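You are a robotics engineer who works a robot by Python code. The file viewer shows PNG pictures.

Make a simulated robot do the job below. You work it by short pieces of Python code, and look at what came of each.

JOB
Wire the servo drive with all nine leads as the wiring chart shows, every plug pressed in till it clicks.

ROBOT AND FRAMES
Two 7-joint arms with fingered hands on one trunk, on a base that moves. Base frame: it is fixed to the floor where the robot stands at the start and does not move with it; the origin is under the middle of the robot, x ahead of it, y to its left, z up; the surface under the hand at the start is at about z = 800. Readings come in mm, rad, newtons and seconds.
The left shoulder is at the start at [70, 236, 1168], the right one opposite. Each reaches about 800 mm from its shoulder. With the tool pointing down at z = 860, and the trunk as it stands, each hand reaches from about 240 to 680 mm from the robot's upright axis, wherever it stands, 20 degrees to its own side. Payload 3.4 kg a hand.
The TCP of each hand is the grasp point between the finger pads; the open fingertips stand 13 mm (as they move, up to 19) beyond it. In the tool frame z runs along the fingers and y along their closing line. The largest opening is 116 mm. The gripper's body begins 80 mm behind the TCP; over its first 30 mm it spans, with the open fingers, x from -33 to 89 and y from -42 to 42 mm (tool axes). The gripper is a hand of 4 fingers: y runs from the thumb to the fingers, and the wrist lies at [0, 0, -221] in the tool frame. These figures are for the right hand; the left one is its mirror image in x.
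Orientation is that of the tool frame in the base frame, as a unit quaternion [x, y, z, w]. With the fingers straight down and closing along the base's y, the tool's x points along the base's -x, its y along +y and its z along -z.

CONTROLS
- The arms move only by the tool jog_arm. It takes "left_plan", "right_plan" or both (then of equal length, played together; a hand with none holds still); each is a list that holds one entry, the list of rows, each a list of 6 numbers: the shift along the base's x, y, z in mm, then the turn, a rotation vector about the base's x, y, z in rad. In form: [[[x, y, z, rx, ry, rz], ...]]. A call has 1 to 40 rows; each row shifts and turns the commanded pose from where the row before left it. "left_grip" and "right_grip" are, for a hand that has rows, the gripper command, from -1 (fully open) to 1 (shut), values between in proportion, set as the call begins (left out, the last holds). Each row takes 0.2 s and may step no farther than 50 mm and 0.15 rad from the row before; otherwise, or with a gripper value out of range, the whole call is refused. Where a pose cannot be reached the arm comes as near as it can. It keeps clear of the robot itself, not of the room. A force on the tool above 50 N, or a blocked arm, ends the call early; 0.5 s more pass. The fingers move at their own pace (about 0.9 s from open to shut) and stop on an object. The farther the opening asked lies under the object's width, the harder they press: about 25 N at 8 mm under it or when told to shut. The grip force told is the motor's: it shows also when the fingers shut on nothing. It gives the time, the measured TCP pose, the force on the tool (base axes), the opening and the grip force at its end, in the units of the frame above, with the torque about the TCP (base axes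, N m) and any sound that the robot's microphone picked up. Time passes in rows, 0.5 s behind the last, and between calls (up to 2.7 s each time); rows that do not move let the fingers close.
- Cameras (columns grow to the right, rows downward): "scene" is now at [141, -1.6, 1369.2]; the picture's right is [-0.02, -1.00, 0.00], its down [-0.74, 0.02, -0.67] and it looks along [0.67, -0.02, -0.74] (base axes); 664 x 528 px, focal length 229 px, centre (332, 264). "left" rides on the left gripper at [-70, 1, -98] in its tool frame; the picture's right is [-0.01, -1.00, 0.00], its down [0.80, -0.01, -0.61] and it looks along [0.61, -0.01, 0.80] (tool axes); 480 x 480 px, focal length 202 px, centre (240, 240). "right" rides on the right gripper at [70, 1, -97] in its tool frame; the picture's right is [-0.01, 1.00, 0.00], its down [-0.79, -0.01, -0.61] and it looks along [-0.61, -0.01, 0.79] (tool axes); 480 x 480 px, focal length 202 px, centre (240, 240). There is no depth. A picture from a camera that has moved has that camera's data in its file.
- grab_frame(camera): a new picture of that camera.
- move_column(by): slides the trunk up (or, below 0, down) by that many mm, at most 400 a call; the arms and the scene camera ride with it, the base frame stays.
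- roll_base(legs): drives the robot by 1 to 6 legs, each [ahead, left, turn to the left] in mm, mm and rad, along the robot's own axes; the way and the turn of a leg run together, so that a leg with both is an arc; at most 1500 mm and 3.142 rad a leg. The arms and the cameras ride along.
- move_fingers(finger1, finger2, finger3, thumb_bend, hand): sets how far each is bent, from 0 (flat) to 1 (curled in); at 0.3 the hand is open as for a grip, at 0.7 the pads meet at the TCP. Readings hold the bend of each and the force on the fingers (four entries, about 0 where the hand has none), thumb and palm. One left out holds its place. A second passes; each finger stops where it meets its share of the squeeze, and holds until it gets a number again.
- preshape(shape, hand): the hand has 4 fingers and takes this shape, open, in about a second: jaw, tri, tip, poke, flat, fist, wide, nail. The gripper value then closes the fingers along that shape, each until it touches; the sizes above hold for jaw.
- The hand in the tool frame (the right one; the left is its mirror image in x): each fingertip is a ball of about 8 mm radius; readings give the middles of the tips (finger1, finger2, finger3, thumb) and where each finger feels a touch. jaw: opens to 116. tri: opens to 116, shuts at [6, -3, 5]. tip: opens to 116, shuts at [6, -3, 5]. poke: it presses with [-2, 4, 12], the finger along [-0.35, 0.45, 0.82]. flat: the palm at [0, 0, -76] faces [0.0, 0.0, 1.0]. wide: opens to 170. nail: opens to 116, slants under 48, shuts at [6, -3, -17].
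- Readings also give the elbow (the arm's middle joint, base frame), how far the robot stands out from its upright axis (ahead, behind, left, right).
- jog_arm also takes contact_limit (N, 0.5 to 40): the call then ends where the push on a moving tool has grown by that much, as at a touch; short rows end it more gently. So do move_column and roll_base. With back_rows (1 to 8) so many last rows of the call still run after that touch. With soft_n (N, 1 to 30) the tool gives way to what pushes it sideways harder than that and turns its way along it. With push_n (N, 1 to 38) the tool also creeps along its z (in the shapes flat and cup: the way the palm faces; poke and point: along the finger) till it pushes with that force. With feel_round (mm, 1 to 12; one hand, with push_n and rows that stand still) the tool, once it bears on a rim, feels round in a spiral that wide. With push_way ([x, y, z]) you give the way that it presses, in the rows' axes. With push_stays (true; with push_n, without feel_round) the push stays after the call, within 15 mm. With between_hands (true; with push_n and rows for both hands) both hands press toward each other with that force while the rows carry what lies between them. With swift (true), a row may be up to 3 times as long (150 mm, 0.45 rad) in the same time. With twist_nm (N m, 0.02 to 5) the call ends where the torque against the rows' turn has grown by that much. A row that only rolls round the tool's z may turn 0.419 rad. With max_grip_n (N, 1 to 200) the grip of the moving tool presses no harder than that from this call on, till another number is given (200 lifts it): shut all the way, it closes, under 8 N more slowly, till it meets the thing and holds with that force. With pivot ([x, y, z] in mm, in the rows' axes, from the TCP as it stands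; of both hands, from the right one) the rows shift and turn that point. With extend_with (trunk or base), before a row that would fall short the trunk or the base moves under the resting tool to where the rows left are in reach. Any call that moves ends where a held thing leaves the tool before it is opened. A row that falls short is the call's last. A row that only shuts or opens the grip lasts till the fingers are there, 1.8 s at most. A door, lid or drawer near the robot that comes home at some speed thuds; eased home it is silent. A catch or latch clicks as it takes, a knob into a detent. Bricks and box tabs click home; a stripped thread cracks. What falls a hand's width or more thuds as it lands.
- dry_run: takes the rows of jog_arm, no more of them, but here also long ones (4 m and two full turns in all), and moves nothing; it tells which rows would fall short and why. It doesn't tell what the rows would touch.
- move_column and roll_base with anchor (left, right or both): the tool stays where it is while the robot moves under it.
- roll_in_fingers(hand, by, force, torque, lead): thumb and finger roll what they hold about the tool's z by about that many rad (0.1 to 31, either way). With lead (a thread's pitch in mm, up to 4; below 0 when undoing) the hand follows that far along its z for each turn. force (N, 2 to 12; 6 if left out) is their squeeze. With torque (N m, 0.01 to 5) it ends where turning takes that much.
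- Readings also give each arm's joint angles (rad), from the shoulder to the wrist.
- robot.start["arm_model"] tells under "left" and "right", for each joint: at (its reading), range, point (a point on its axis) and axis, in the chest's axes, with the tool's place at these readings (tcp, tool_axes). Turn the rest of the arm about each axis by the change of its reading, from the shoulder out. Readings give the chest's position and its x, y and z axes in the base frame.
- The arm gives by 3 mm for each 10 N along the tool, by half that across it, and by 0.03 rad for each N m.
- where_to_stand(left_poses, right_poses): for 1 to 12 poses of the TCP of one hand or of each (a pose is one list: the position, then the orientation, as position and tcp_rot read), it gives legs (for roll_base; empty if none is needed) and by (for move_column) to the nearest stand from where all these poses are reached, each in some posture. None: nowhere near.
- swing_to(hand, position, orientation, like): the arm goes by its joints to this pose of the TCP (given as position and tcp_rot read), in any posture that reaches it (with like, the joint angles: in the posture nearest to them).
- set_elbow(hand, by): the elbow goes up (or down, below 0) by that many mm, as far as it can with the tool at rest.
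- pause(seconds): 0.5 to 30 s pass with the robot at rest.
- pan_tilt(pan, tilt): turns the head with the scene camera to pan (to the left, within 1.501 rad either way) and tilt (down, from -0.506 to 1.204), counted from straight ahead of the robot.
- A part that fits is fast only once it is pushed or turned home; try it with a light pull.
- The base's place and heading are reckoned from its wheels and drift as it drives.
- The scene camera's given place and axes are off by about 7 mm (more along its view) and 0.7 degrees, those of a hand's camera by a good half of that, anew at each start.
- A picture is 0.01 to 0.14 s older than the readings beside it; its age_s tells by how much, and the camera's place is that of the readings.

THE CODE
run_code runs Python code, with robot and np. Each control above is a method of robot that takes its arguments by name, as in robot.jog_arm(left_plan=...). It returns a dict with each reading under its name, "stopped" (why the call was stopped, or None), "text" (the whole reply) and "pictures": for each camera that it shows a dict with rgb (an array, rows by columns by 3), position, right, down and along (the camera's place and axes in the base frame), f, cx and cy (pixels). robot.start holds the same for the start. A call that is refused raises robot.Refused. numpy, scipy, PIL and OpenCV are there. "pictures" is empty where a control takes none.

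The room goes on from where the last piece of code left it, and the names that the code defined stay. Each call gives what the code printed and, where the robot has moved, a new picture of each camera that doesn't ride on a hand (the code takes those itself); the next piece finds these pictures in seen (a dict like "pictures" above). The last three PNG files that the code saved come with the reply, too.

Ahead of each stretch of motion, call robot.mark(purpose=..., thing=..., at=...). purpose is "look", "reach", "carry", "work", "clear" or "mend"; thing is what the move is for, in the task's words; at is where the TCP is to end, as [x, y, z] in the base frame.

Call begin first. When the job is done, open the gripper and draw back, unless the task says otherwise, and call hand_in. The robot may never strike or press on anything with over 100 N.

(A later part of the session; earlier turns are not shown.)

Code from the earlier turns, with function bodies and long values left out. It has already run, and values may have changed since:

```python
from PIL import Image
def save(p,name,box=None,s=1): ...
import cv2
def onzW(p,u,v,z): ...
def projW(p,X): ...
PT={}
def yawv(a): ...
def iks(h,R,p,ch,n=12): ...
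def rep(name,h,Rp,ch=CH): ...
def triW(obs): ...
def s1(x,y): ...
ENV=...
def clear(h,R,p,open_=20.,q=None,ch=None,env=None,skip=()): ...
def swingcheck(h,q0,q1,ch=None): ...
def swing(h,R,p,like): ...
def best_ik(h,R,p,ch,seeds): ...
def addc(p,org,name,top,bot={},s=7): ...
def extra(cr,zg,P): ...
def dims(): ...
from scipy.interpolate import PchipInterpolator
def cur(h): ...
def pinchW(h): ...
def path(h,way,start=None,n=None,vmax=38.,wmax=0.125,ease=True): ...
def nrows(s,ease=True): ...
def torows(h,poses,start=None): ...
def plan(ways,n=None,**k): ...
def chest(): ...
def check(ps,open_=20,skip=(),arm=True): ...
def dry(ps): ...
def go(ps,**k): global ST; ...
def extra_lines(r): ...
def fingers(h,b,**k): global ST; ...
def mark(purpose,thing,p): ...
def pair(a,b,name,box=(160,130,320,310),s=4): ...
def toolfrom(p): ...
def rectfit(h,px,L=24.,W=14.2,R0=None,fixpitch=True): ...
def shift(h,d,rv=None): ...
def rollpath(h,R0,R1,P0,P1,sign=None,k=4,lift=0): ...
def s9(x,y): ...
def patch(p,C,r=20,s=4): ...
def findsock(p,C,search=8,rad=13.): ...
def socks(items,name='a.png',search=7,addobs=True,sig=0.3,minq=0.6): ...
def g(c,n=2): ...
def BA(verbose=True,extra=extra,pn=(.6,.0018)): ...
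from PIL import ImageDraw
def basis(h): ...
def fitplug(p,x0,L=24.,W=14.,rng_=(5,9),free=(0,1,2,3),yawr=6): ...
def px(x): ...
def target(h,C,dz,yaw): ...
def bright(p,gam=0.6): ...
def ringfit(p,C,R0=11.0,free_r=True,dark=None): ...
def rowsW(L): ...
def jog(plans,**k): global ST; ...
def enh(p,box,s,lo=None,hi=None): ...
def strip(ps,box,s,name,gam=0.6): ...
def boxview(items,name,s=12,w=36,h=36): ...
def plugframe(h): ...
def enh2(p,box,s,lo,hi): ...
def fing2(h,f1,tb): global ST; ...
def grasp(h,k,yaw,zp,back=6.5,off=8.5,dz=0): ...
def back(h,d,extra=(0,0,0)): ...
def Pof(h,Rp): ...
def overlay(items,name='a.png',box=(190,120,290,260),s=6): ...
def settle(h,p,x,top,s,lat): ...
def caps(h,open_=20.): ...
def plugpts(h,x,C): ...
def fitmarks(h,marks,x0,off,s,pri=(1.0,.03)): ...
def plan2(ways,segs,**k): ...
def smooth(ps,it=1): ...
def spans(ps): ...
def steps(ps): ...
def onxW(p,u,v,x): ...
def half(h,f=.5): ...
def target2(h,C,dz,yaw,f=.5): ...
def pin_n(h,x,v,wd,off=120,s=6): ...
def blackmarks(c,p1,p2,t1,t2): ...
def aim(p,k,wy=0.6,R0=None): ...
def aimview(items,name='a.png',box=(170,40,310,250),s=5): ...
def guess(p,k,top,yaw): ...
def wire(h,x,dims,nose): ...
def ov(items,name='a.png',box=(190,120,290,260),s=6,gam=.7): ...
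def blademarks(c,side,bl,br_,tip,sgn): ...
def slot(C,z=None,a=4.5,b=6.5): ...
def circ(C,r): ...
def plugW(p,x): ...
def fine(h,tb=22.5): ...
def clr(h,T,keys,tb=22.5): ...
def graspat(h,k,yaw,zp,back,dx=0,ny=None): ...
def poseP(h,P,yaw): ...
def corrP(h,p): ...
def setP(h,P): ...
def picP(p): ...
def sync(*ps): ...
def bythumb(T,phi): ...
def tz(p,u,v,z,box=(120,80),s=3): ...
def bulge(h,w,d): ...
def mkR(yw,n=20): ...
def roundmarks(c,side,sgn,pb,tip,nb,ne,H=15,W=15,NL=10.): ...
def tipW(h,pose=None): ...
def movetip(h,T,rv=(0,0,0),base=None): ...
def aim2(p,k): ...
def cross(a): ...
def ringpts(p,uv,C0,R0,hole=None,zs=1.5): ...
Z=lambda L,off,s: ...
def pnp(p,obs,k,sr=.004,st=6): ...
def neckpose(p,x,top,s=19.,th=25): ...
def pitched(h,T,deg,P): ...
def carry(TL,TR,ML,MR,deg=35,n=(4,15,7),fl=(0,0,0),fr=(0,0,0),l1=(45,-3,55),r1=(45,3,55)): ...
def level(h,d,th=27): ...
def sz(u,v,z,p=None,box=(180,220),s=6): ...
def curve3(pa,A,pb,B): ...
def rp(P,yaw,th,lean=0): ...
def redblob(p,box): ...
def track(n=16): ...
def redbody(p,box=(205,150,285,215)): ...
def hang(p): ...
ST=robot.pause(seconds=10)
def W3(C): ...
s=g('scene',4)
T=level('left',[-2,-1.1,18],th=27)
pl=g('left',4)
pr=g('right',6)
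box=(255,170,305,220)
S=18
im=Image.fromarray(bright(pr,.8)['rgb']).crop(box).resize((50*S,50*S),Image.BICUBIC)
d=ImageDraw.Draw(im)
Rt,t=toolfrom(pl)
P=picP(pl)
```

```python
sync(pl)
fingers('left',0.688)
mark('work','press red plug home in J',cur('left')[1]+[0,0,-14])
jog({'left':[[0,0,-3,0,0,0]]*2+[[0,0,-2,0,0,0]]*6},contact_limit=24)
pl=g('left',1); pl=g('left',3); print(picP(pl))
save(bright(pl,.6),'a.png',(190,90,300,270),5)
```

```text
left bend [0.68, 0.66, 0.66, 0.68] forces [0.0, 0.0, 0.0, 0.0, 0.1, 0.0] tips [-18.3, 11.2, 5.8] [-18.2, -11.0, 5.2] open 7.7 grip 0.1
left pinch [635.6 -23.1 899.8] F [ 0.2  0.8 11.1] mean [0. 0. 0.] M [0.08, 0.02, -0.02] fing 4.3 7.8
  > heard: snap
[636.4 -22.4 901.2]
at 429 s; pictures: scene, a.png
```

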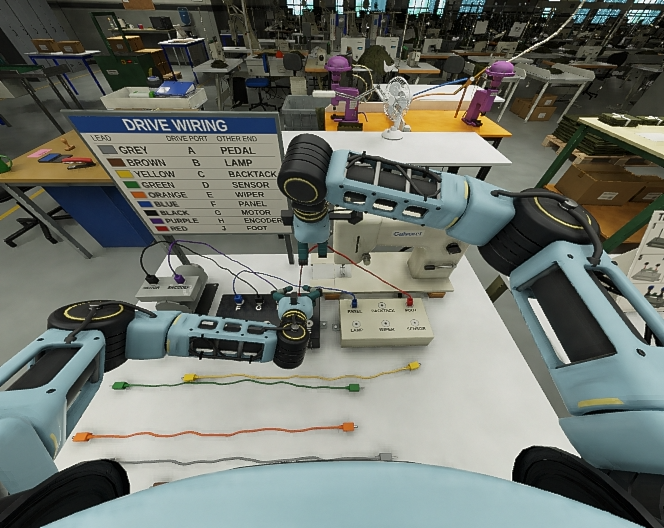

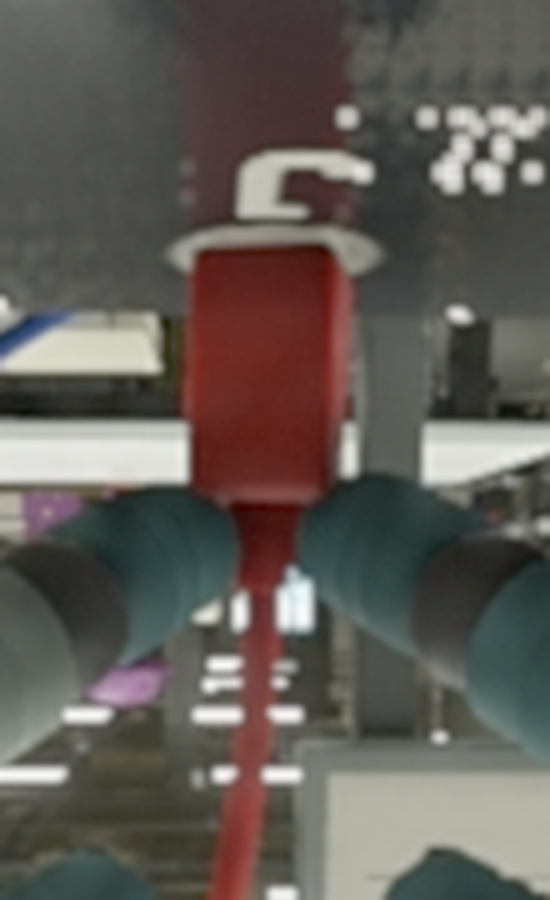

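```python
sync(pl)
ENV['pJ']=([629,-30,869],[645,-12,908])
TR=rp([690,-98,1074],-90,0,20)
print(clr('right',TR,['head','lever','knob'],tb=27))
TLb=shift('left',[-48,6,28])
ps={'left':path('left',[shift('left',[-14,0,10]),TLb],n=5),'right':path('right',[TR],n=5)}
check(ps,30)
mark('clear','red lead: let go, slack to the back',TR[1])
fingers('left',0.6)
go(ps)
fingers('right',0.58)
s=g('scene',1); s=g('scene',4); pr=g('right',2)
save(s,'a.png',(90,190,480,420),3); save(pr,'b.png',None,1.6)
```

```text
[(21.1, 'head', 'fing'), (87.0, 'lever', 'tip'), (119.6, 'knob', 'tip')]
left 5 rows; clearance (4.4, 'pJ', 'tip', 0) margin 0.34 err 0.0 [0.8, 0.64, -1.61, 2.17, -0.32, -1.58, 0.07]
right 5 rows; clearance (21.3, 'head', 'fing', 4) margin 0.44 err 0.0 [1.72, 0.16, -1.65, 1.37, 1.4, -1.42, -1.92]
left bend [0.6, 0.66, 0.66, 0.6] forces [0.0, 0.1, 0.0, 0.0, 0.0, 0.0] tips [-19.1, 22.8, 4.3] [-19.3, -22.7, 5.2] open 30.7 grip 0.1
left pinch [589.4 -15.5 929.5] err [1.3 1.1 0.7] [-0.   0.1 -0. ] F [-0.8  0.6  0.4] q [1.07, 0.61, -1.87, 2.18, -0.19, -1.63, 0.26]
right pinch [ 689.   -98.5 1073.2] err [-0.9 -0.5 -0.8] [ 0.1  0.1 -0.3] F [-0.6 -0.1  0.2] q [1.59, 0.17, -1.47, 1.4, 1.24, -1.55, -1.93]
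right bend [0.58, 0.66, 0.66, 0.57] forces [0.1, 0.0, 0.0, 0.0, 0.2, 0.0] tips [19.0, 26.4, 5.5] [18.7, -26.9, 5.4] open 37.7 grip 0.1
at 433 s; pictures: scene, a.png, b.png
```

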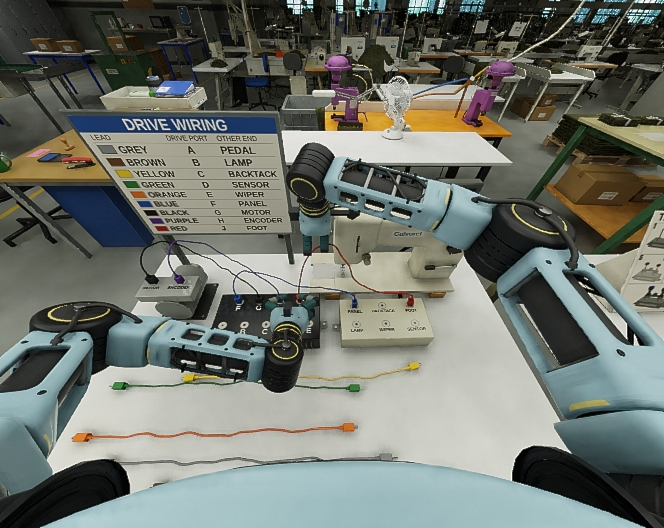

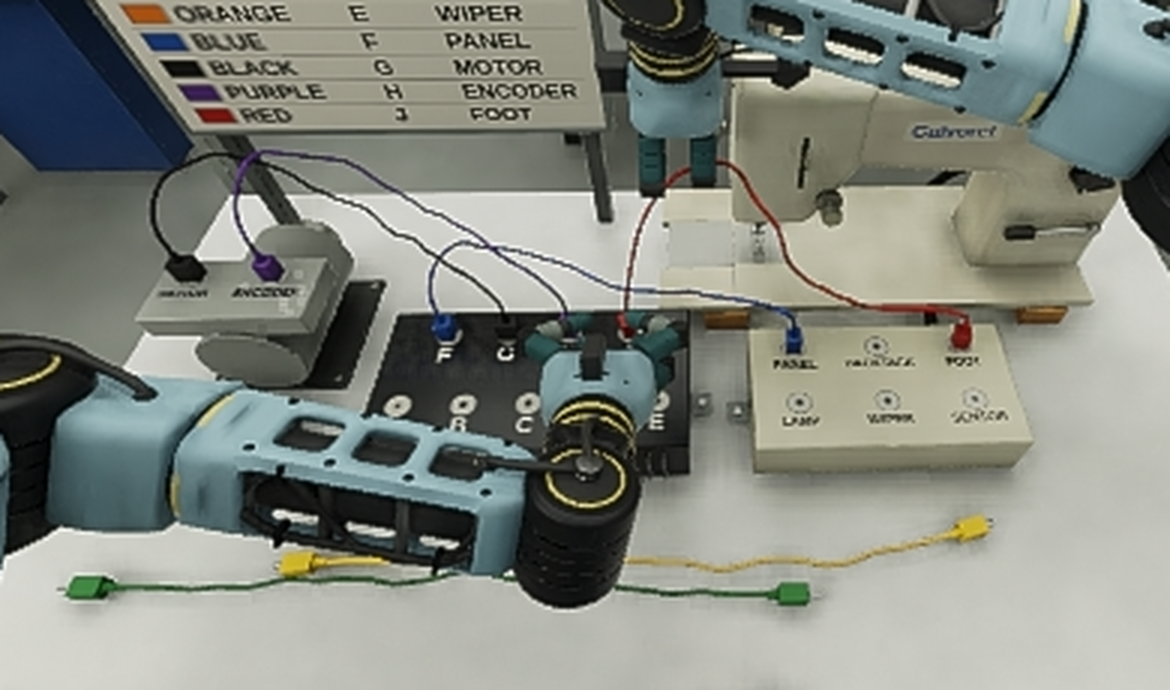

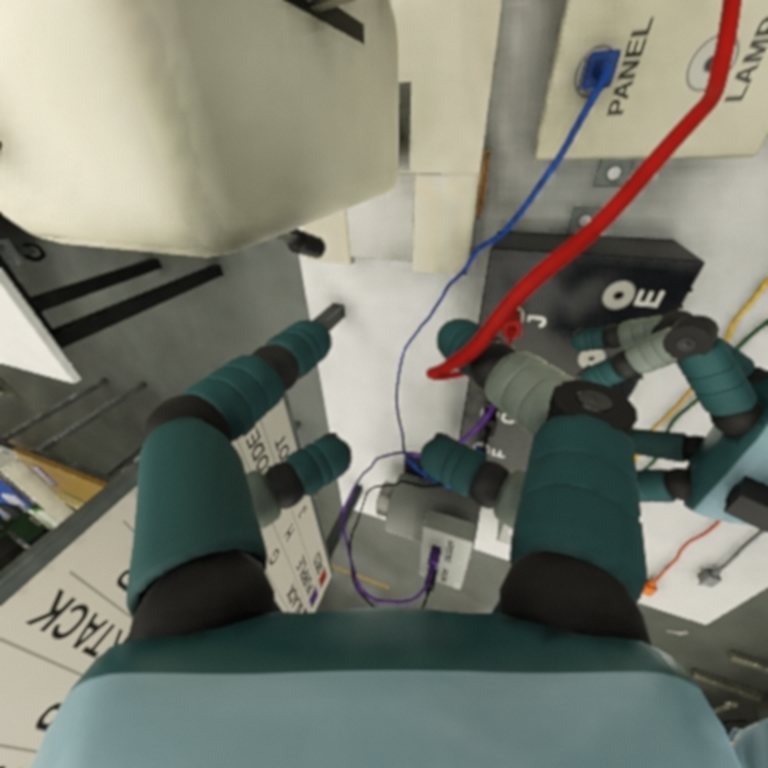

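```python
A=Z([(735,168),(755,195),(775,225),(785,255),(805,280),(835,297)],(90,190),3)
B=Z([(432,373),(470,352),(515,298),(590,232),(650,165),(712,100),(725,50),(733,0)],(0,0),1.6)
c=curve3(s,[(u-.3,v-.3) for u,v in A],pr,B)
print(onzW(s,90+865/3,190+307/3,900),onzW(s,90+865/3,190+307/3,870))
print(picP(pr))
```

```text
[ 651.5 -121.  1087.9] 0.2
[ 636.1 -136.8 1073.1] 0.6
[ 621.8 -153.  1053. ] 0.5
[ 609.7 -162.  1029.7] 0.6
[ 604.7 -180.6 1002.1] 0.6
[ 611.4 -211.6  967.5] 52.6
[ 645.4 -256.   900. ] [ 665.8 -264.3  870. ]
[ 688.3  -98.9 1073.9]
at 433 s; pictures: none, as the robot has not moved
```

```python
sync(pr)
W=[rp([722,-60,1030],-90,0,20),rp([748,-28,960],-90,0,18),rp([752,-22,925],-90,0,8),rp([722,-22,925],-90,0,-6),rp([700,-28,960],-90,3,-4)]
ps={'right':path('right',W,n=13)}
check(ps,38); steps(ps)
for w in ps['right']: print(Pof('right',w),clear('right',w[0],w[1],38))
dry(ps)
```

```text
right 13 rows; clearance (5.6, 'head', 'arm', 8) margin 0.02 err 104.4 [1.42, -0.27, -1.5, 0.37, 1.4, -1.55, -2.38]
right 13 max step 29.8 turn 0.091
[ 695.5  -90.7 1066.6] (26.0, 'head', 'fing')
[ 707.2  -77.3 1052.8] (38.6, 'head', 'prox')
[ 719.9  -62.5 1033.8] (35.8, 'head', 'cam')
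[ 730.9  -49.2 1011.6] (21.0, 'head', 'cam')
[741.  -37.1 986.3] (20.2, 'head', 'cam')
[747.5 -28.7 962.7] (24.2, 'head', 'cam')
[750.6 -24.2 939.6] (25.2, 'chart', 'spare')
[752. -22. 925.] (18.1, 'chart', 'spare')
[746.2 -22.  925. ] (18.7, 'chart', 'spare')
[732.5 -22.  925. ] (27.6, 'chart', 'spare')
[718.5 -22.3 926.6] (29.7, 'head', 'cam')
[707.  -25.5 945.6] (30.7, 'head', 'cam')
[700. -28. 960.] (32.5, 'head', 'cam')
right hand would fall short: row 7, 8, 9, 10 (row 7: joint 2 at its end (1 is at the shoulder); short by 21.0 mm and 0.07 rad; no clear posture reaches the last pose from here; it does with the base 100.0 mm ahead and 0.0 to the left; it does with the tool turned by [-0.087, -0.524, 0.035] rad about the base axes; with extend_with the robot looks for a place from which the rows are in reach)
right fingertips at the last pose, as now bent (base frame): [[912.0, -3.0, 963.0], [926.0, 34.0, 983.0], [966.0, 27.0, 980.0], [965.0, -13.0, 959.0]]
at 433 s; pictures: scene
```

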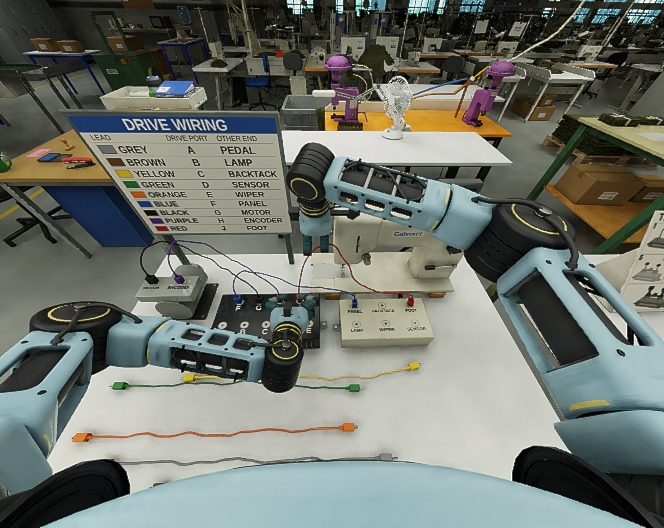

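```python
W=[rp([716,-62,1030],-90,0,21),rp([736,-34,975],-90,-2,22),rp([740,-28,930],-90,-4,22)]
ps={'right':path('right',W,n=8)}
check(ps,38); steps(ps)
for w in ps['right']: print(Pof('right',w),clear('right',w[0],w[1],38))
dry(ps)
```

```text
right 8 rows; clearance (24.5, 'head', 'cam', 7) margin 0.21 err 0.0 [1.36, -0.19, -1.64, 0.76, 1.15, -1.14, -2.1]
right 8 max step 27.0 turn 0.018
[ 694.3  -91.  1066.2] (25.8, 'head', 'fing')
[ 704.1  -78.1 1051.8] (37.8, 'head', 'prox')
[ 714.8  -63.6 1032.4] (41.0, 'head', 'cam')
[ 724.7  -50.  1011.3] (28.8, 'head', 'cam')
[733.2 -38.1 988.2] (26.2, 'head', 'cam')
[737.6 -31.7 963.6] (25.9, 'head', 'cam')
[739.6 -28.6 942.4] (25.2, 'head', 'cam')
[740. -28. 930.] (24.5, 'head', 'cam')
every row is in reach
right fingertips at the last pose, as now bent (base frame): [[954.0, -10.0, 921.0], [956.0, 26.0, 947.0], [994.0, 20.0, 961.0], [1003.0, -19.0, 941.0]]
at 433 s; pictures: scene
```

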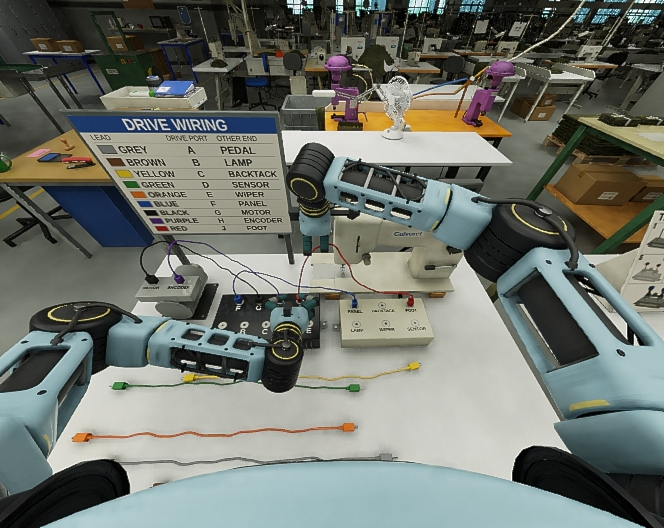

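```python
s=g('scene',8)
def crop(p,c,r=(22,14),S=14): 
    b=(int(c[0])-r[0],int(c[1])-r[1],int(c[0])+r[0],int(c[1])+r[1]); return Image.fromarray(p['rgb']).crop(b).resize((2*r[0]*S,2*r[1]*S),Image.BICUBIC),b
def blob(p,c,test,r=14):
    u0,v0=int(c[0])-r,int(c[1])-r; a=p['rgb'][v0:v0+2*r,u0:u0+2*r].astype(float); m=test(a).astype(np.uint8)
    m=cv2.morphologyEx(m,cv2.MORPH_OPEN,np.ones((5,5),np.uint8)); v,u=np.nonzero(m); return u.mean()+u0+.5,v.mean()+v0+.5
tg=lambda a:(a[...,1]-a[...,0]>22)&(a[...,1]-a[...,2]>22)
ty=lambda a:(a[...,0]-a[...,2]>70)&(a[...,1]-a[...,2]>55)
for k,c,t in (('gL',(119,386),tg),('gR',(354,388),tg),('yL',(189,378),ty),('yR',(414,366),ty)):
    uv=blob(s,c,t); print(k,np.round(uv,1),onzW(s,*uv,808))
im=Image.new('RGB',(44*14*2,28*14*2))
for i,c in enumerate([(119,386),(354,388),(189,378),(414,366)]): im.paste(crop(s,c)[0],((i%2)*616,(i//2)*392))
im.save('a.png'); print([k for k in PT])
```

```text
gL [119.6 385.9] [427.9 432.9 808. ]
gR [354.4 387.9] [ 410.7 -171.6  808. ]
yL [189.3 377.8] [443.8 262.9 808. ]
yR [413.6 366.1] [ 461.6 -340.3  808. ]
['A', 'B', 'BACKTACK', 'C', 'D', 'E', 'ENCODER', 'F', 'FOOT', 'G', 'H', 'J', 'LAMP', 'MOTOR', 'PANEL', 'PEDAL', 'SENSOR', 'WIPER', 'blackL', 'blackR', 'blueL', 'blueR', 'brownL', 'brownR', 'dBL', 'dBR', 'dFL', 'dFR', 'greenL', 'greenR', 'greyL', 'greyR', 'mBL', 'mBR', 'mFL', 'mFR', 'orangeL', 'orangeR', 'pBL', 'pBR', 'pFL', 'pFR', 'purpleL', 'purpleR', 'redL', 'redR', 'sFL', 'sFR', 'tp', 'ts', 'yellowL', 'yellowR', 'blueL:t0', 'blueL:t1', 'blueL:t2', 'blueL:t3', 'blueR:t0', 'blueR:t1', 'blueR:t2', 'blueR:t3', 'blackR:t0', 'blackR:t1', 'blackR:t2', 'blackR:t3', 'blackR:b1', 'blackR:b2', 'blackL:t0', 'blackL:t1', 'blackL:t2', 'blackL:t3', 'blackL:b0', 'blackL:b3', 'brownL:t0', 'brownL:t1', 'brownL:t2',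 'brownL:t3', 'brownL:b2', 'yellowL:t0', 'yellowL:t1', 'yellowL:t2', 'yellowL:t3', 'yellowL:b0', 'yellowL:b3']
at 433 s; pictures: a.png
```

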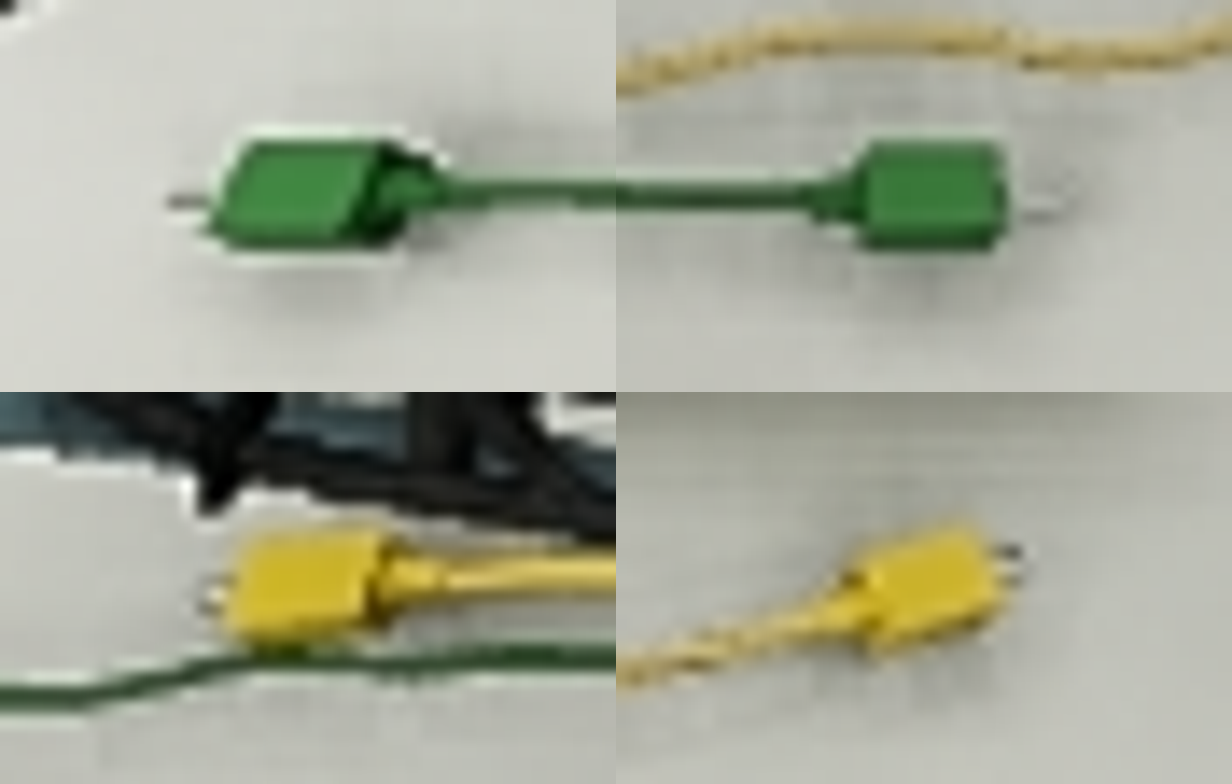

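```python
PT['greenL']=np.array([428,433,808.]); PT['greenR']=np.array([410.7,-171.6,808.]); PT['yellowL']=np.array([443.8,262.9,808]); PT['yellowR']=np.array([461.6,-340.3,808])
h='left'
HL=poseP(h,[428,426.5,844],90); H1=poseP(h,[432,420,862],91)
a1=shift(h,[-14,22,8])
w=bulge(h,rollpath(h,a1[0],H1[0],Pof(h,a1),Pof(h,H1),k=7),(38,14,32))
pL=path(h,[a1]+w+[HL],n=21)
pR=path('right',W,n=10); pR=pR+[pR[-1]]*11
ps=smooth({'left':pL,'right':pR})
check(ps,30); steps(ps); r=dry(ps)
print([Pof(h,p).round().tolist() for p in ps[h]])
```

```text
left 23 rows; clearance (22.7, 'ped', 'spare', 22) margin 0.08 err 0.0 [0.79, 1.61, -1.55, 2.03, 0.8, -1.17, -2.38]
right 23 rows; clearance (21.9, 'head', 'fing', 0) margin 0.21 err 0.0 [1.35, -0.19, -1.61, 0.76, 1.13, -1.15, -2.1]
left 23 max step 28.4 turn 0.115
right 23 max step 20.5 turn 0.014
every row is in reach
left fingertips at the last pose, as now bent (base frame): [[726.0, 490.0, 844.0], [721.0, 447.0, 847.0], [762.0, 440.0, 847.0], [771.0, 481.0, 843.0]]
right fingertips at the last pose, as now bent (base frame): [[954.0, -10.0, 921.0], [956.0, 26.0, 947.0], [994.0, 20.0, 961.0], [1003.0, -19.0, 941.0]]
[[587.0, -12.0, 931.0], [581.0, -0.0, 935.0], [575.0, 20.0, 938.0], [573.0, 44.0, 940.0], [571.0, 69.0, 940.0], [569.0, 93.0, 941.0], [566.0, 118.0, 941.0], [563.0, 142.0, 941.0], [558.0, 166.0, 939.0], [553.0, 190.0, 937.0], [546.0, 213.0, 934.0], [538.0, 236.0, 930.0], [529.0, 258.0, 925.0], [519.0, 280.0, 919.0], [508.0, 302.0, 912.0], [496.0, 323.0, 905.0], [484.0, 344.0, 896.0], [470.0, 365.0, 888.0], [455.0, 387.0, 880.0], [442.0, 406.0, 871.0], [433.0, 419.0, 859.0], [429.0, 425.0, 848.0], [428.0, 426.0, 844.0]]
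at 433 s; pictures: scene
```

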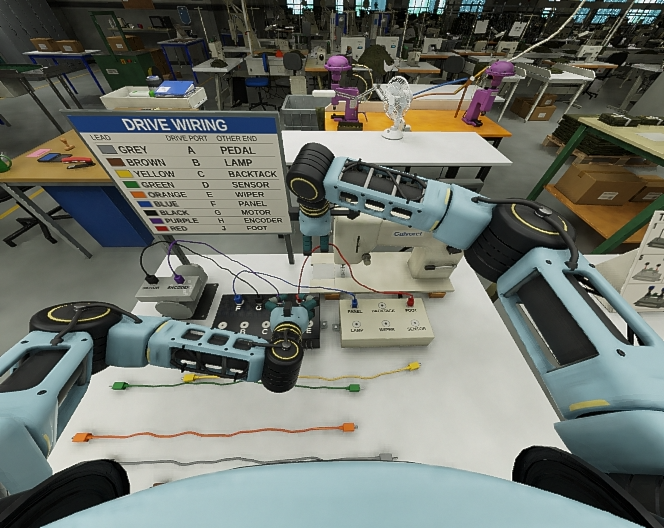

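```python
mark('reach','left plug of the green lead (right hand lays the red slack back)',HL[1])
go(ps)
s=g('scene',1); s=g('scene',4); pr=g('right',2); pl=g('left',4)
save(s,'a.png',(230,220,450,350),5); save(pr,'b.png',None,1.6); save(pl,'c.png',(170,120,320,320),5)
```

```text
left pinch [427.  427.3 843.7] err [-1.1  0.8 -0.2] [-0.1 -0.1 -0.3] F [ 0.  -0.8  0.7] q [1.26, 1.63, -2.0, 2.05, 0.79, -1.18, -2.4]
right pinch [740.  -25.7 930.2] err [-0.1  2.3  0.1] [-0.2 -0.3  0.2] F [-0.7  0.8  0.1] q [1.34, -0.18, -1.57, 0.79, 1.08, -1.17, -2.1]
at 439 s; pictures: scene, a.png, b.png, c.png
```

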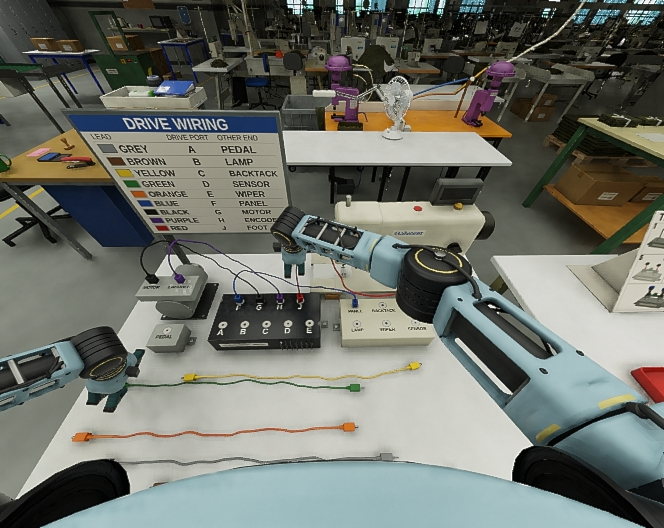

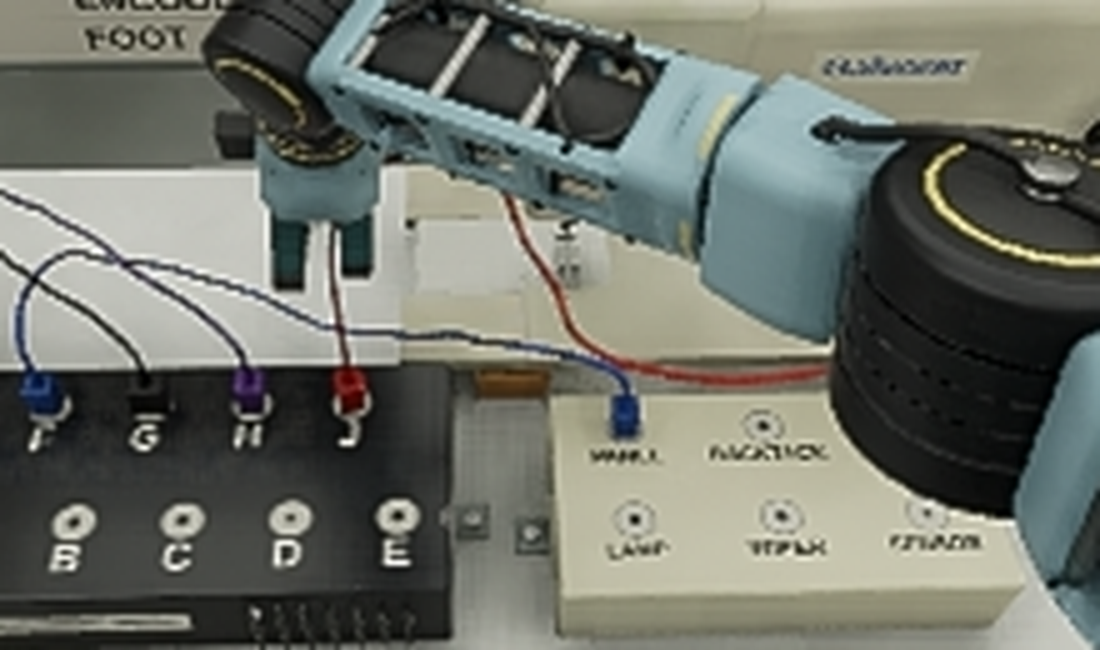

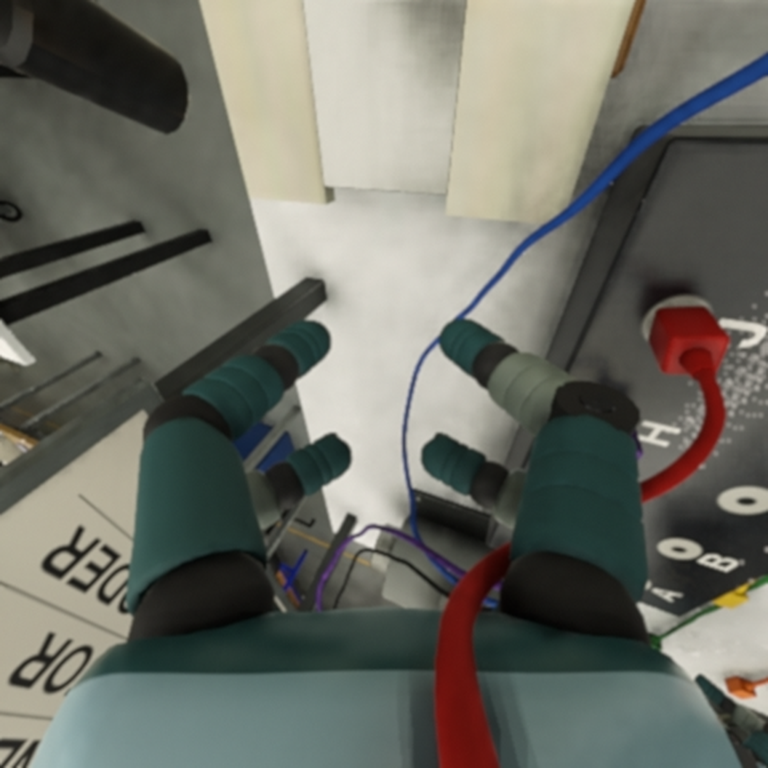

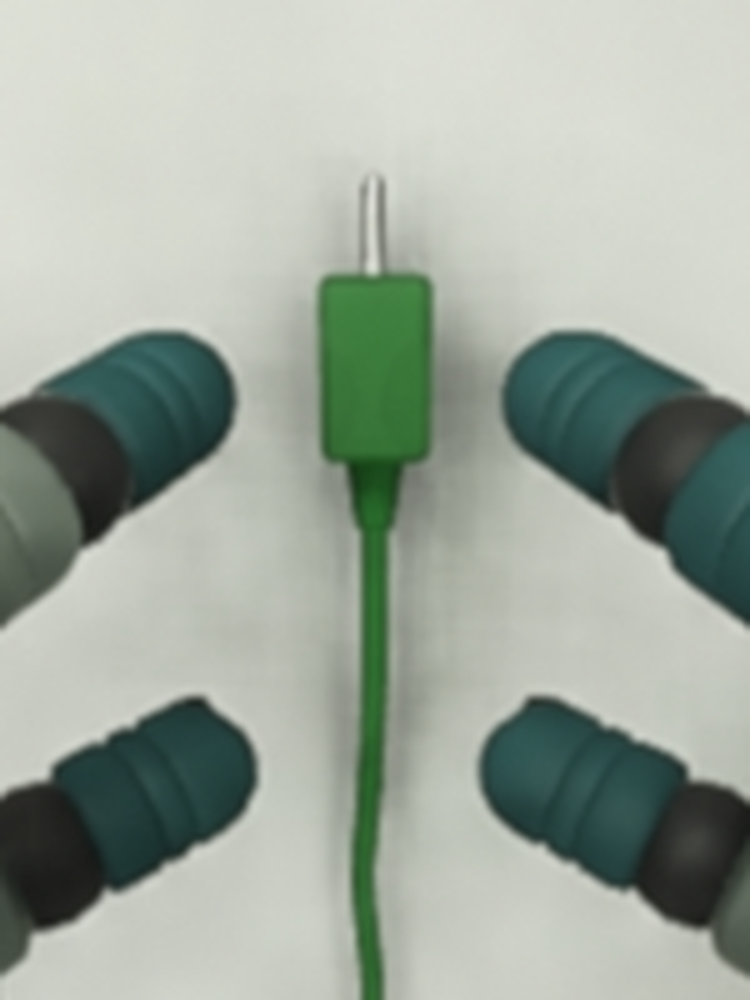

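```python
sync(pr)
fing2('right',0.38,None)
W=[shift('right',[-4,0,50]),rp([722,-30,1060],-90,-2,20)]
ps={'right':path('right',W,n=6)}; check(ps,38)
mark('clear','red lead: hand off the slack',W[-1][1])
go(ps)
s=g('scene',1); s=g('scene',4); pr=g('right',2)
save(s,'a.png',(230,200,450,350),5); save(pr,'b.png',None,1.6)
```

```text
right bend [0.39, 0.66, 0.66, 0.57] forces [0.0, 0.0, 0.0, 0.0, 0.0, 0.1] tips [19.0, 52.0, 3.7] [18.7, -26.9, 5.4] F [ 0.1 -0.4  0.3]
right 6 rows; clearance (27.3, 'head', 'cam', 0) margin 0.22 err 0.0 [1.59, -0.13, -1.52, 0.93, 1.28, -1.42, -2.07]
right pinch [ 723.8  -29.1 1060.9] err [1.9 0.9 1. ] [ 0.3 -0.2 -0.1] F [-0.   0.6 -0.6] q [1.54, -0.12, -1.42, 0.96, 1.17, -1.47, -2.07]
at 441 s; pictures: scene, a.png, b.png
```

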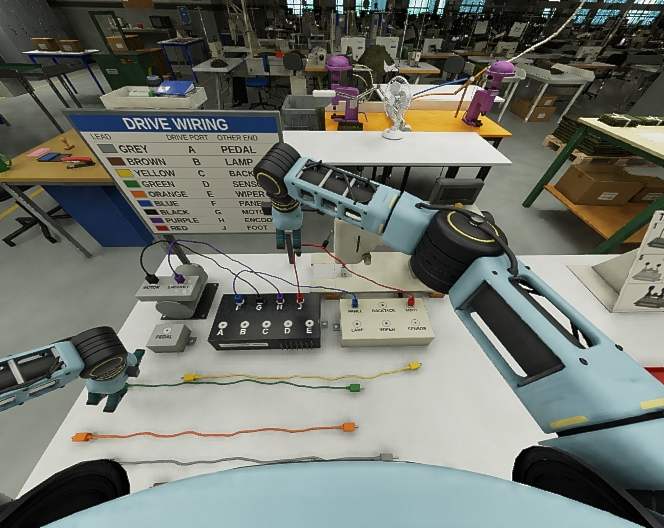

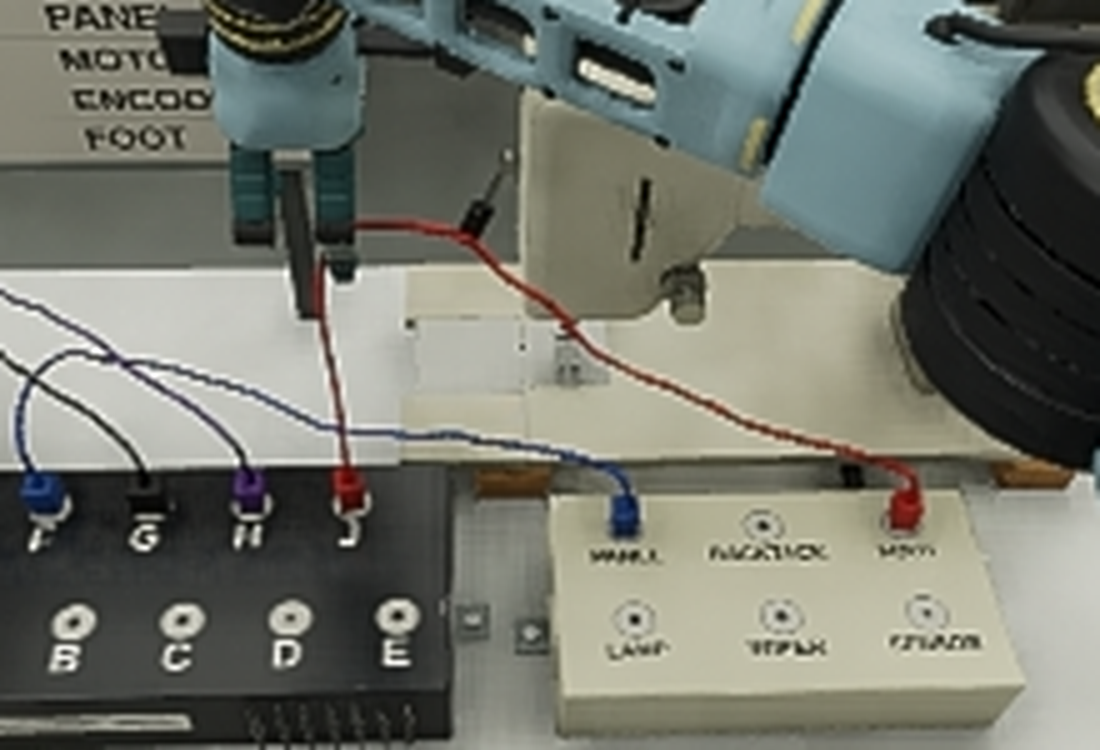

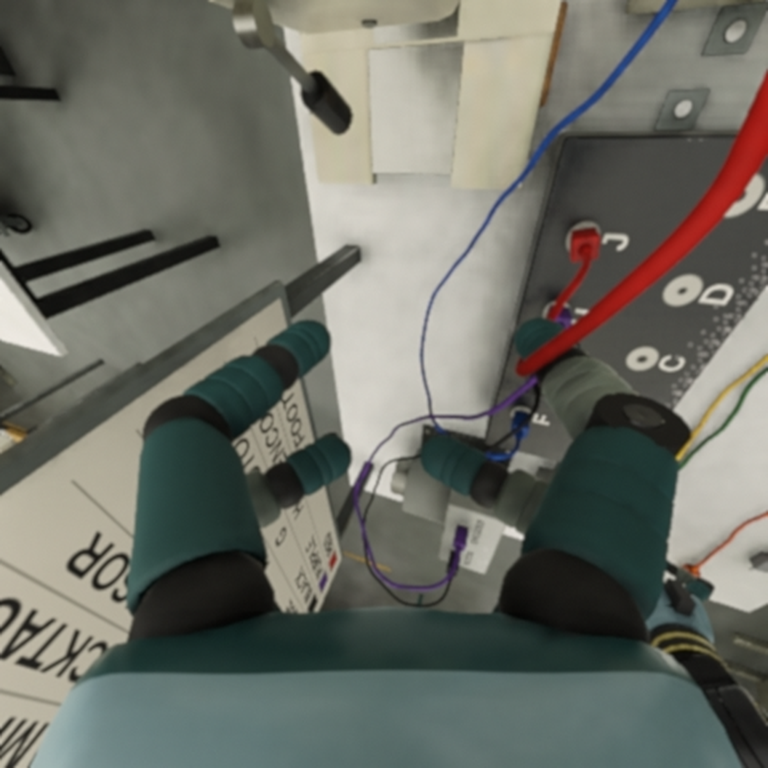

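```python
A=Z([(365,225),(410,225),(445,229),(470,239),(500,268),(540,297)],(230,200),5)
B=Z([(522,369),(570,336),(620,297),(680,243),(725,192),(755,130),(768,95)],(0,0),1.6)
cr=curve3(s,[(u-.3,v-.3) for u,v in A],pr,B)
print('J leg')
A=Z([(344,460),(340,420),(333,370),(322,320),(320,280)],(230,200),5)
B=Z([(585,248),(583,268),(570,292),(555,315),(535,345),(522,369)],(0,0),1.6)
cj=curve3(s,[(u-.3,v-.3) for u,v in A],pr,B)
print('blue')
A=Z([(600,466),(560,459),(520,447),(460,436),(400,433),(330,428),(280,406),(220,383),(160,366),(110,357),(75,352),(35,375),(20,420),(28,465)],(230,200),5)
B=Z([(670,0),(645,45),(600,95),(555,132),(520,180),(480,228),(450,275),(430,305),(422,350),(428,400),(437,430),(460,450),(495,458),(515,445),(522,425)],(0,0),1.6)
cb=curve3(s,[(u-.3,v-.3) for u,v in A],pr,B)
```

```text
[ 673.3  -41.1 1069.4] 0.2
[ 664.   -64.1 1078.2] 0.7
[ 658.5  -81.3 1080.7] 0.9
[ 657.4  -93.2 1075. ] 0.0
[ 659.8 -108.1 1052.2] 67.9
[ 671.  -129.9 1018.4] 145.1
J leg
[640.9 -18.7 912.7] 0.2
[647.1 -18.7 943.1] 0.3
[655.9 -17.5 977. ] 0.2
[ 665.4  -13.9 1007.5] 0.1
[ 671.4  -15.  1032. ] 0.3
blue
[ 671.9 -174.1  858.2] 71.8
[ 653.3 -145.8  893.5] 27.8
[ 648.  -121.   913.8] 0.2
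[675.  -85.3 887.9] 0.4
[697.  -46.  861.3] 0.6
[724.9   4.6 829.4] 0.2
[742.2  40.  832. ] 0.1
[754.1  81.  843.1] 0.2
[654.8  74.9 982.8] 0.1
[736.2 140.1 893.2] 0.1
[721.4 153.  916. ] 0.1
[689.8 164.8 932.8] 0.0
[748.3 225.4 810.4] 0.1
[640.9 163.1 910.8] 0.1
at 441 s; pictures: none, as the robot has not moved
```

```python
from scipy.optimize import minimize
BOX=[([203,-680,700],[905,535,800.5]),([519.3,-82.5,800],[664,218,869]),([519.8,-396,800],[646,-143.8,859]),([700,-560,825],[890,-40,850]),([726,-220,890],[850,-127,1110]),([735,-560,985],[850,-127,1110]),([511.8,308,800],[576,388,849])]
def ptrans(T,u):
    for a,b in zip(T[:-1],T[1:]):
        u=u-(b@u)/(1+a@b)*(a+b)
    return u
def rodE(X,l,Lg,tw0,ua,ub,st,boxes,pins=()):
    E=X[1:]-X[:-1]; n=np.linalg.norm(E,axis=1); T=E/n[:,None]; G=np.zeros_like(X); EI=Lg**3
    ks=EI/l**3*60; en=.5*ks*((n-l)**2).sum(); f=(ks*(n-l))[:,None]*T; G[1:]+=f; G[:-1]-=f
    c=np.clip((T[:-1]*T[1:]).sum(1),-.99,1-1e-12); th=np.arccos(c); en+=.5*EI/l*(th**2).sum(); k=-(EI/l*th/np.sin(th))[:,None]
    ga=k*(T[1:]-c[:,None]*T[:-1])/n[:-1,None]; gb=k*(T[:-1]-c[:,None]*T[1:])/n[1:,None]
    G[:-2]-=ga; G[1:-1]+=ga-gb; G[2:]+=gb
    u=ptrans(T,ua); a=np.arctan2(np.cross(u,ub)@T[-1],u@ub); a+=2*np.pi*np.round((st['a']-a)/(2*np.pi)); st['new']=a
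    GJ=.75*EI/(l*(len(X)-2)); en+=.5*GJ*(a+tw0)**2
    kb=2*np.cross(T[:-1],T[1:])/(1+c)[:,None]; m=GJ*(a+tw0)
    ga=m*kb/(2*n[:-1,None]); gb=m*kb/(2*n[1:,None]); G[:-2]-=ga; G[1:-1]+=ga-gb; G[2:]+=gb
    en+=l*X[:,2].sum(); G[:,2]+=l; kc=EI/l**3*2
    for lo,hi in boxes:
        lo=np.array(lo,float)-2;hi=np.array(hi,float)+2; D=np.concatenate([X-lo,hi-X],1); d=D.min(1); j=D.argmin(1); I=np.nonzero(d>0)[0]
        for i in I: en+=.5*kc*d[i]**2; G[i,j[i]%3]+=kc*d[i]*(1 if j[i]<3 else -1)
    for i,P,kk in pins: en+=.5*kk*((X[i]-P)**2).sum(); G[i]+=kk*(X[i]-P)
    return en,G
def relax(X,l,Lg,ua,ub,st,tw0=0,boxes=BOX,pins=(),steps=30,prox=.02,it=40):
    X=X.copy()
    for k in range(steps):
        X0=X.copy()
        def F(z):
            Y=X0.copy(); Y[2:-2]=z.reshape(-1,3); e,G=rodE(Y,l,Lg,tw0,ua,ub,st,boxes,pins); d=Y-X0
            return e+.5*prox*l*(d**2).sum(),(G+prox*l*d)[2:-2].ravel()
        r=minimize(F,X0[2:-2].ravel(),jac=True,method='L-BFGS-B',options=dict(maxiter=it,maxcor=30)); X[2:-2]=r.x.reshape(-1,3); F(r.x); st['a']=st['new']
        if np.abs(X-X0).max()<.1: break
    return X
def resample(P,N):
    P=np.array(P,float); s_=np.r_[0,np.cumsum(np.linalg.norm(np.diff(P,axis=0),axis=1))]; Q=PchipInterpolator(s_,P)(np.linspace(0,s_[-1],400)); s_=np.r_[0,np.cumsum(np.linalg.norm(np.diff(Q,axis=0),axis=1))]
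    return np.stack([np.interp(np.linspace(0,s_[-1],N),s_,Q[:,i]) for i in range(3)],1),s_[-1]
blue=[(637,160,895),(641,163,911),(665,164,933),(690,165,933),(721,153,916),(736,140,893),(754,81,843),(742,40,832),(725,5,829),(697,-46,861),(675,-85,888),(648,-121,914),(632,-160,915),(625,-181,902),(624,-184,885)]
Xb,Lb=resample(blue,31); print(Lb)
import time
def clampv(X,A,B,l): X=X.copy(); X[0]=np.array(A)-[0,0,l/2]; X[1]=np.array(A)+[0,0,l/2]; X[-1]=np.array(B)-[0,0,l/2]; X[-2]=np.array(B)+[0,0,l/2]; return X
ex=np.array([1.,0,0])
for Lg in (70,90,110):
    t0=time.time(); l=580/29; X=clampv(Xb,(637,160,895),(624,-184,885),l); st={'a':0}
    X=relax(X,l,Lg,ex,ex,st,steps=40); print(Lg,round(time.time()-t0,1),round(st['a'],2),X[2:-2:3].round().astype(int).tolist())
```

```text
567.3738576179309
70 1.7 1.4 [[651, 158, 919], [705, 147, 904], [736, 130, 856], [751, 90, 815], [748, 33, 802], [730, -24, 803], [706, -75, 821], [686, -113, 863], [661, -147, 906]]
90 1.8 1.85 [[648, 157, 921], [703, 143, 921], [739, 127, 878], [752, 95, 829], [743, 43, 803], [721, -10, 816], [699, -53, 852], [678, -95, 890], [652, -141, 917]]
110 1.7 1.2 [[646, 158, 923], [699, 144, 939], [744, 121, 908], [766, 85, 866], [764, 32, 840], [747, -24, 845], [723, -70, 874], [694, -110, 909], [657, -151, 927]]
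at 441 s; pictures: none, as the robot has not moved
```

```python
red=[(637,-20.3,895),(640.9,-19,913),(647,-18.7,943),(656,-17.5,977),(665.4,-14,1007),(671.4,-15,1032),(678,-22,1058),(673,-41,1070),(664,-64,1078),(657.4,-93,1075),(652,-160,1030),(640,-260,965),(628,-335,920),(625,-354,903),(625,-357,885)]
Xr,Lr=resample(red,31); print(Lr)
l=Lr/29
for Lg in (95,108):
  for tw in (-2,-1,0,1,2):
    X=clampv(Xr,(637,-20.3,895),(625,-357,885),l); st={'a':0}
    X1=relax(X,l,Lg,ex,ex,st,tw0=tw,pins=[(9,Xr[9],50.)],steps=20)
    X=relax(X1,l,Lg,ex,ex,st,tw0=tw,steps=120); print(Lg,tw,'held',X1[[12,15,19,24]].round().astype(int).tolist(),'free',X[3:-2:5].round().astype(int).tolist())
```

```text
583.4683707164795
95 -2 held [[688, -83, 1065], [682, -139, 1044], [658, -206, 1007], [631, -295, 969]] free [[650, -12, 942], [736, -21, 968], [745, -104, 927], [695, -189, 931], [655, -276, 961], [627, -352, 915]]
95 -1 held [[685, -83, 1068], [677, -139, 1047], [656, -206, 1009], [632, -296, 969]] free [[642, -11, 944], [702, -22, 1012], [727, -113, 994], [718, -210, 972], [681, -303, 973], [628, -355, 915]]
95 0 held [[682, -83, 1069], [674, -139, 1049], [655, -207, 1011], [634, -297, 970]] free [[643, -13, 944], [696, -33, 1019], [725, -125, 1013], [722, -223, 990], [686, -314, 979], [629, -356, 915]]
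95 1 held [[678, -83, 1071], [668, -139, 1051], [652, -207, 1011], [635, -297, 970]] free [[643, -15, 944], [695, -39, 1020], [724, -132, 1021], [722, -230, 999], [686, -320, 983], [629, -357, 915]]
95 2 held [[674, -82, 1072], [664, -138, 1052], [651, -206, 1011], [637, -297, 970]] free [[644, -17, 944], [694, -45, 1021], [723, -138, 1026], [723, -237, 1005], [685, -326, 986], [628, -357, 915]]
108 -2 held [[685, -85, 1068], [678, -143, 1052], [657, -213, 1018], [633, -299, 973]] free [[643, -18, 945], [690, -46, 1025], [723, -135, 1047], [713, -233, 1031], [669, -314, 994], [628, -355, 915]]
108 -1 held [[682, -85, 1070], [674, -143, 1054], [656, -213, 1020], [634, -300, 973]] free [[644, -20, 945], [690, -53, 1024], [723, -142, 1048], [715, -240, 1035], [670, -320, 996], [628, -356, 915]]
108 0 held [[679, -85, 1071], [670, -142, 1056], [653, -213, 1020], [634, -299, 973]] free [[644, -21, 945], [690, -58, 1023], [723, -147, 1050], [715, -245, 1039], [670, -324, 998], [628, -356, 915]]
108 1 held [[676, -85, 1072], [667, -142, 1057], [651, -212, 1021], [635, -299, 973]] free [[643, -23, 945], [685, -62, 1024], [718, -150, 1055], [709, -248, 1045], [665, -325, 1001], [627, -356, 915]]
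108 2 held [[673, -85, 1073], [663, -142, 1058], [650, -213, 1021], [636, -300, 973]] free [[643, -23, 945], [678, -65, 1026], [708, -153, 1060], [700, -252, 1052], [660, -329, 1004], [627, -356, 915]]
at 441 s; pictures: none, as the robot has not moved
```

```python
sync(pr)
R,p=cur('right'); tip=p+R@np.array([19,52,3.7]); print(tip)
def about(th,lean,d):
    R2=rp([0,0,0],-90,th,lean)[0]; return R2,tip+d-R2@np.array([19,52,3.7])
W=[about(-10,9,[2,0,2]),about(-17,0,[2,0,12]),about(-17,0,[0,-2,55])]
ps={'right':path('right',W,n=9)}; check(ps,38); steps(ps); print([Pof('right',w).round().tolist() for w in W]); r=dry(ps)
```

```text
[ 673.7  -30.  1043.8]
right 9 rows; clearance (17.6, 'head', 'cam', 5) margin 0.08 err 7.1 [1.66, -0.24, -1.38, 0.4, 1.68, -1.53, -2.49]
right 9 max step 21.7 turn 0.077
[[727.0, -30.0, 1053.0], [728.0, -30.0, 1055.0], [726.0, -32.0, 1098.0]]
right hand would fall short: row 9 (row 9: the arm is stretched; short by 8.0 mm and 0.0 rad; the last pose is in reach with the trunk moved by 50.0 mm; with extend_with the robot looks for a place from which the rows are in reach)
right fingertips at the last pose, as now bent (base frame): [[908.0, -9.0, 1099.0], [947.0, 15.0, 1131.0], [987.0, 8.0, 1130.0], [989.0, -22.0, 1098.0]]
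at 441 s; pictures: scene
```

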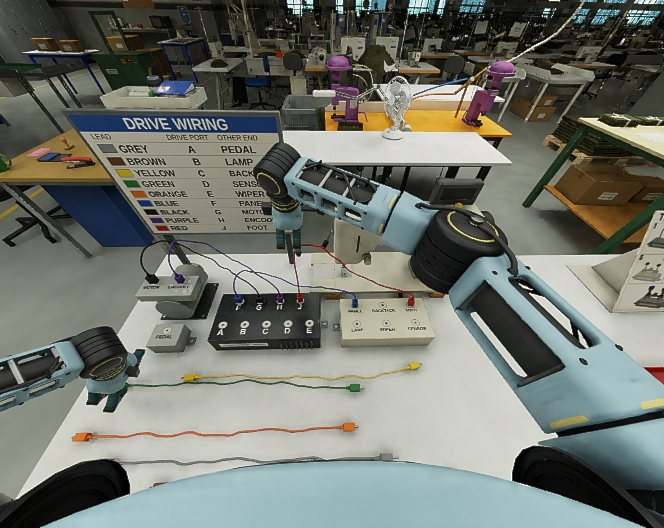

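```python
W=[about(-6,12,[-8,-2,0]),about(-10,3,[-22,-5,4])]
ps={'right':path('right',W,n=5)}; check(ps,38); steps(ps); r=dry(ps)
if 'every row' in r['text']:
    go(ps)
    s=g('scene',1); s=g('scene',4); pr=g('right',2)
    save(s,'a.png',(230,200,450,350),5); save(pr,'b.png',None,1.6)
```

```text
right 5 rows; clearance (31.7, 'head', 'cam', 4) margin 0.25 err 0.0 [1.58, -0.15, -1.47, 0.7, 1.58, -1.48, -2.3]
right 5 max step 6.5 turn 0.085
every row is in reach
right fingertips at the last pose, as now bent (base frame): [[886.0, -8.0, 1048.0], [923.0, 20.0, 1078.0], [964.0, 13.0, 1079.0], [966.0, -21.0, 1051.0]]
right pinch [ 703.   -36.1 1051.2] err [-0.9 -1.2  1.5] [-0.1  0.2  0.5] F [ 0.6 -0.1  0. ] q [1.5, -0.14, -1.27, 0.75, 1.37, -1.56, -2.29]
at 444 s; pictures: scene, a.png, b.png
```

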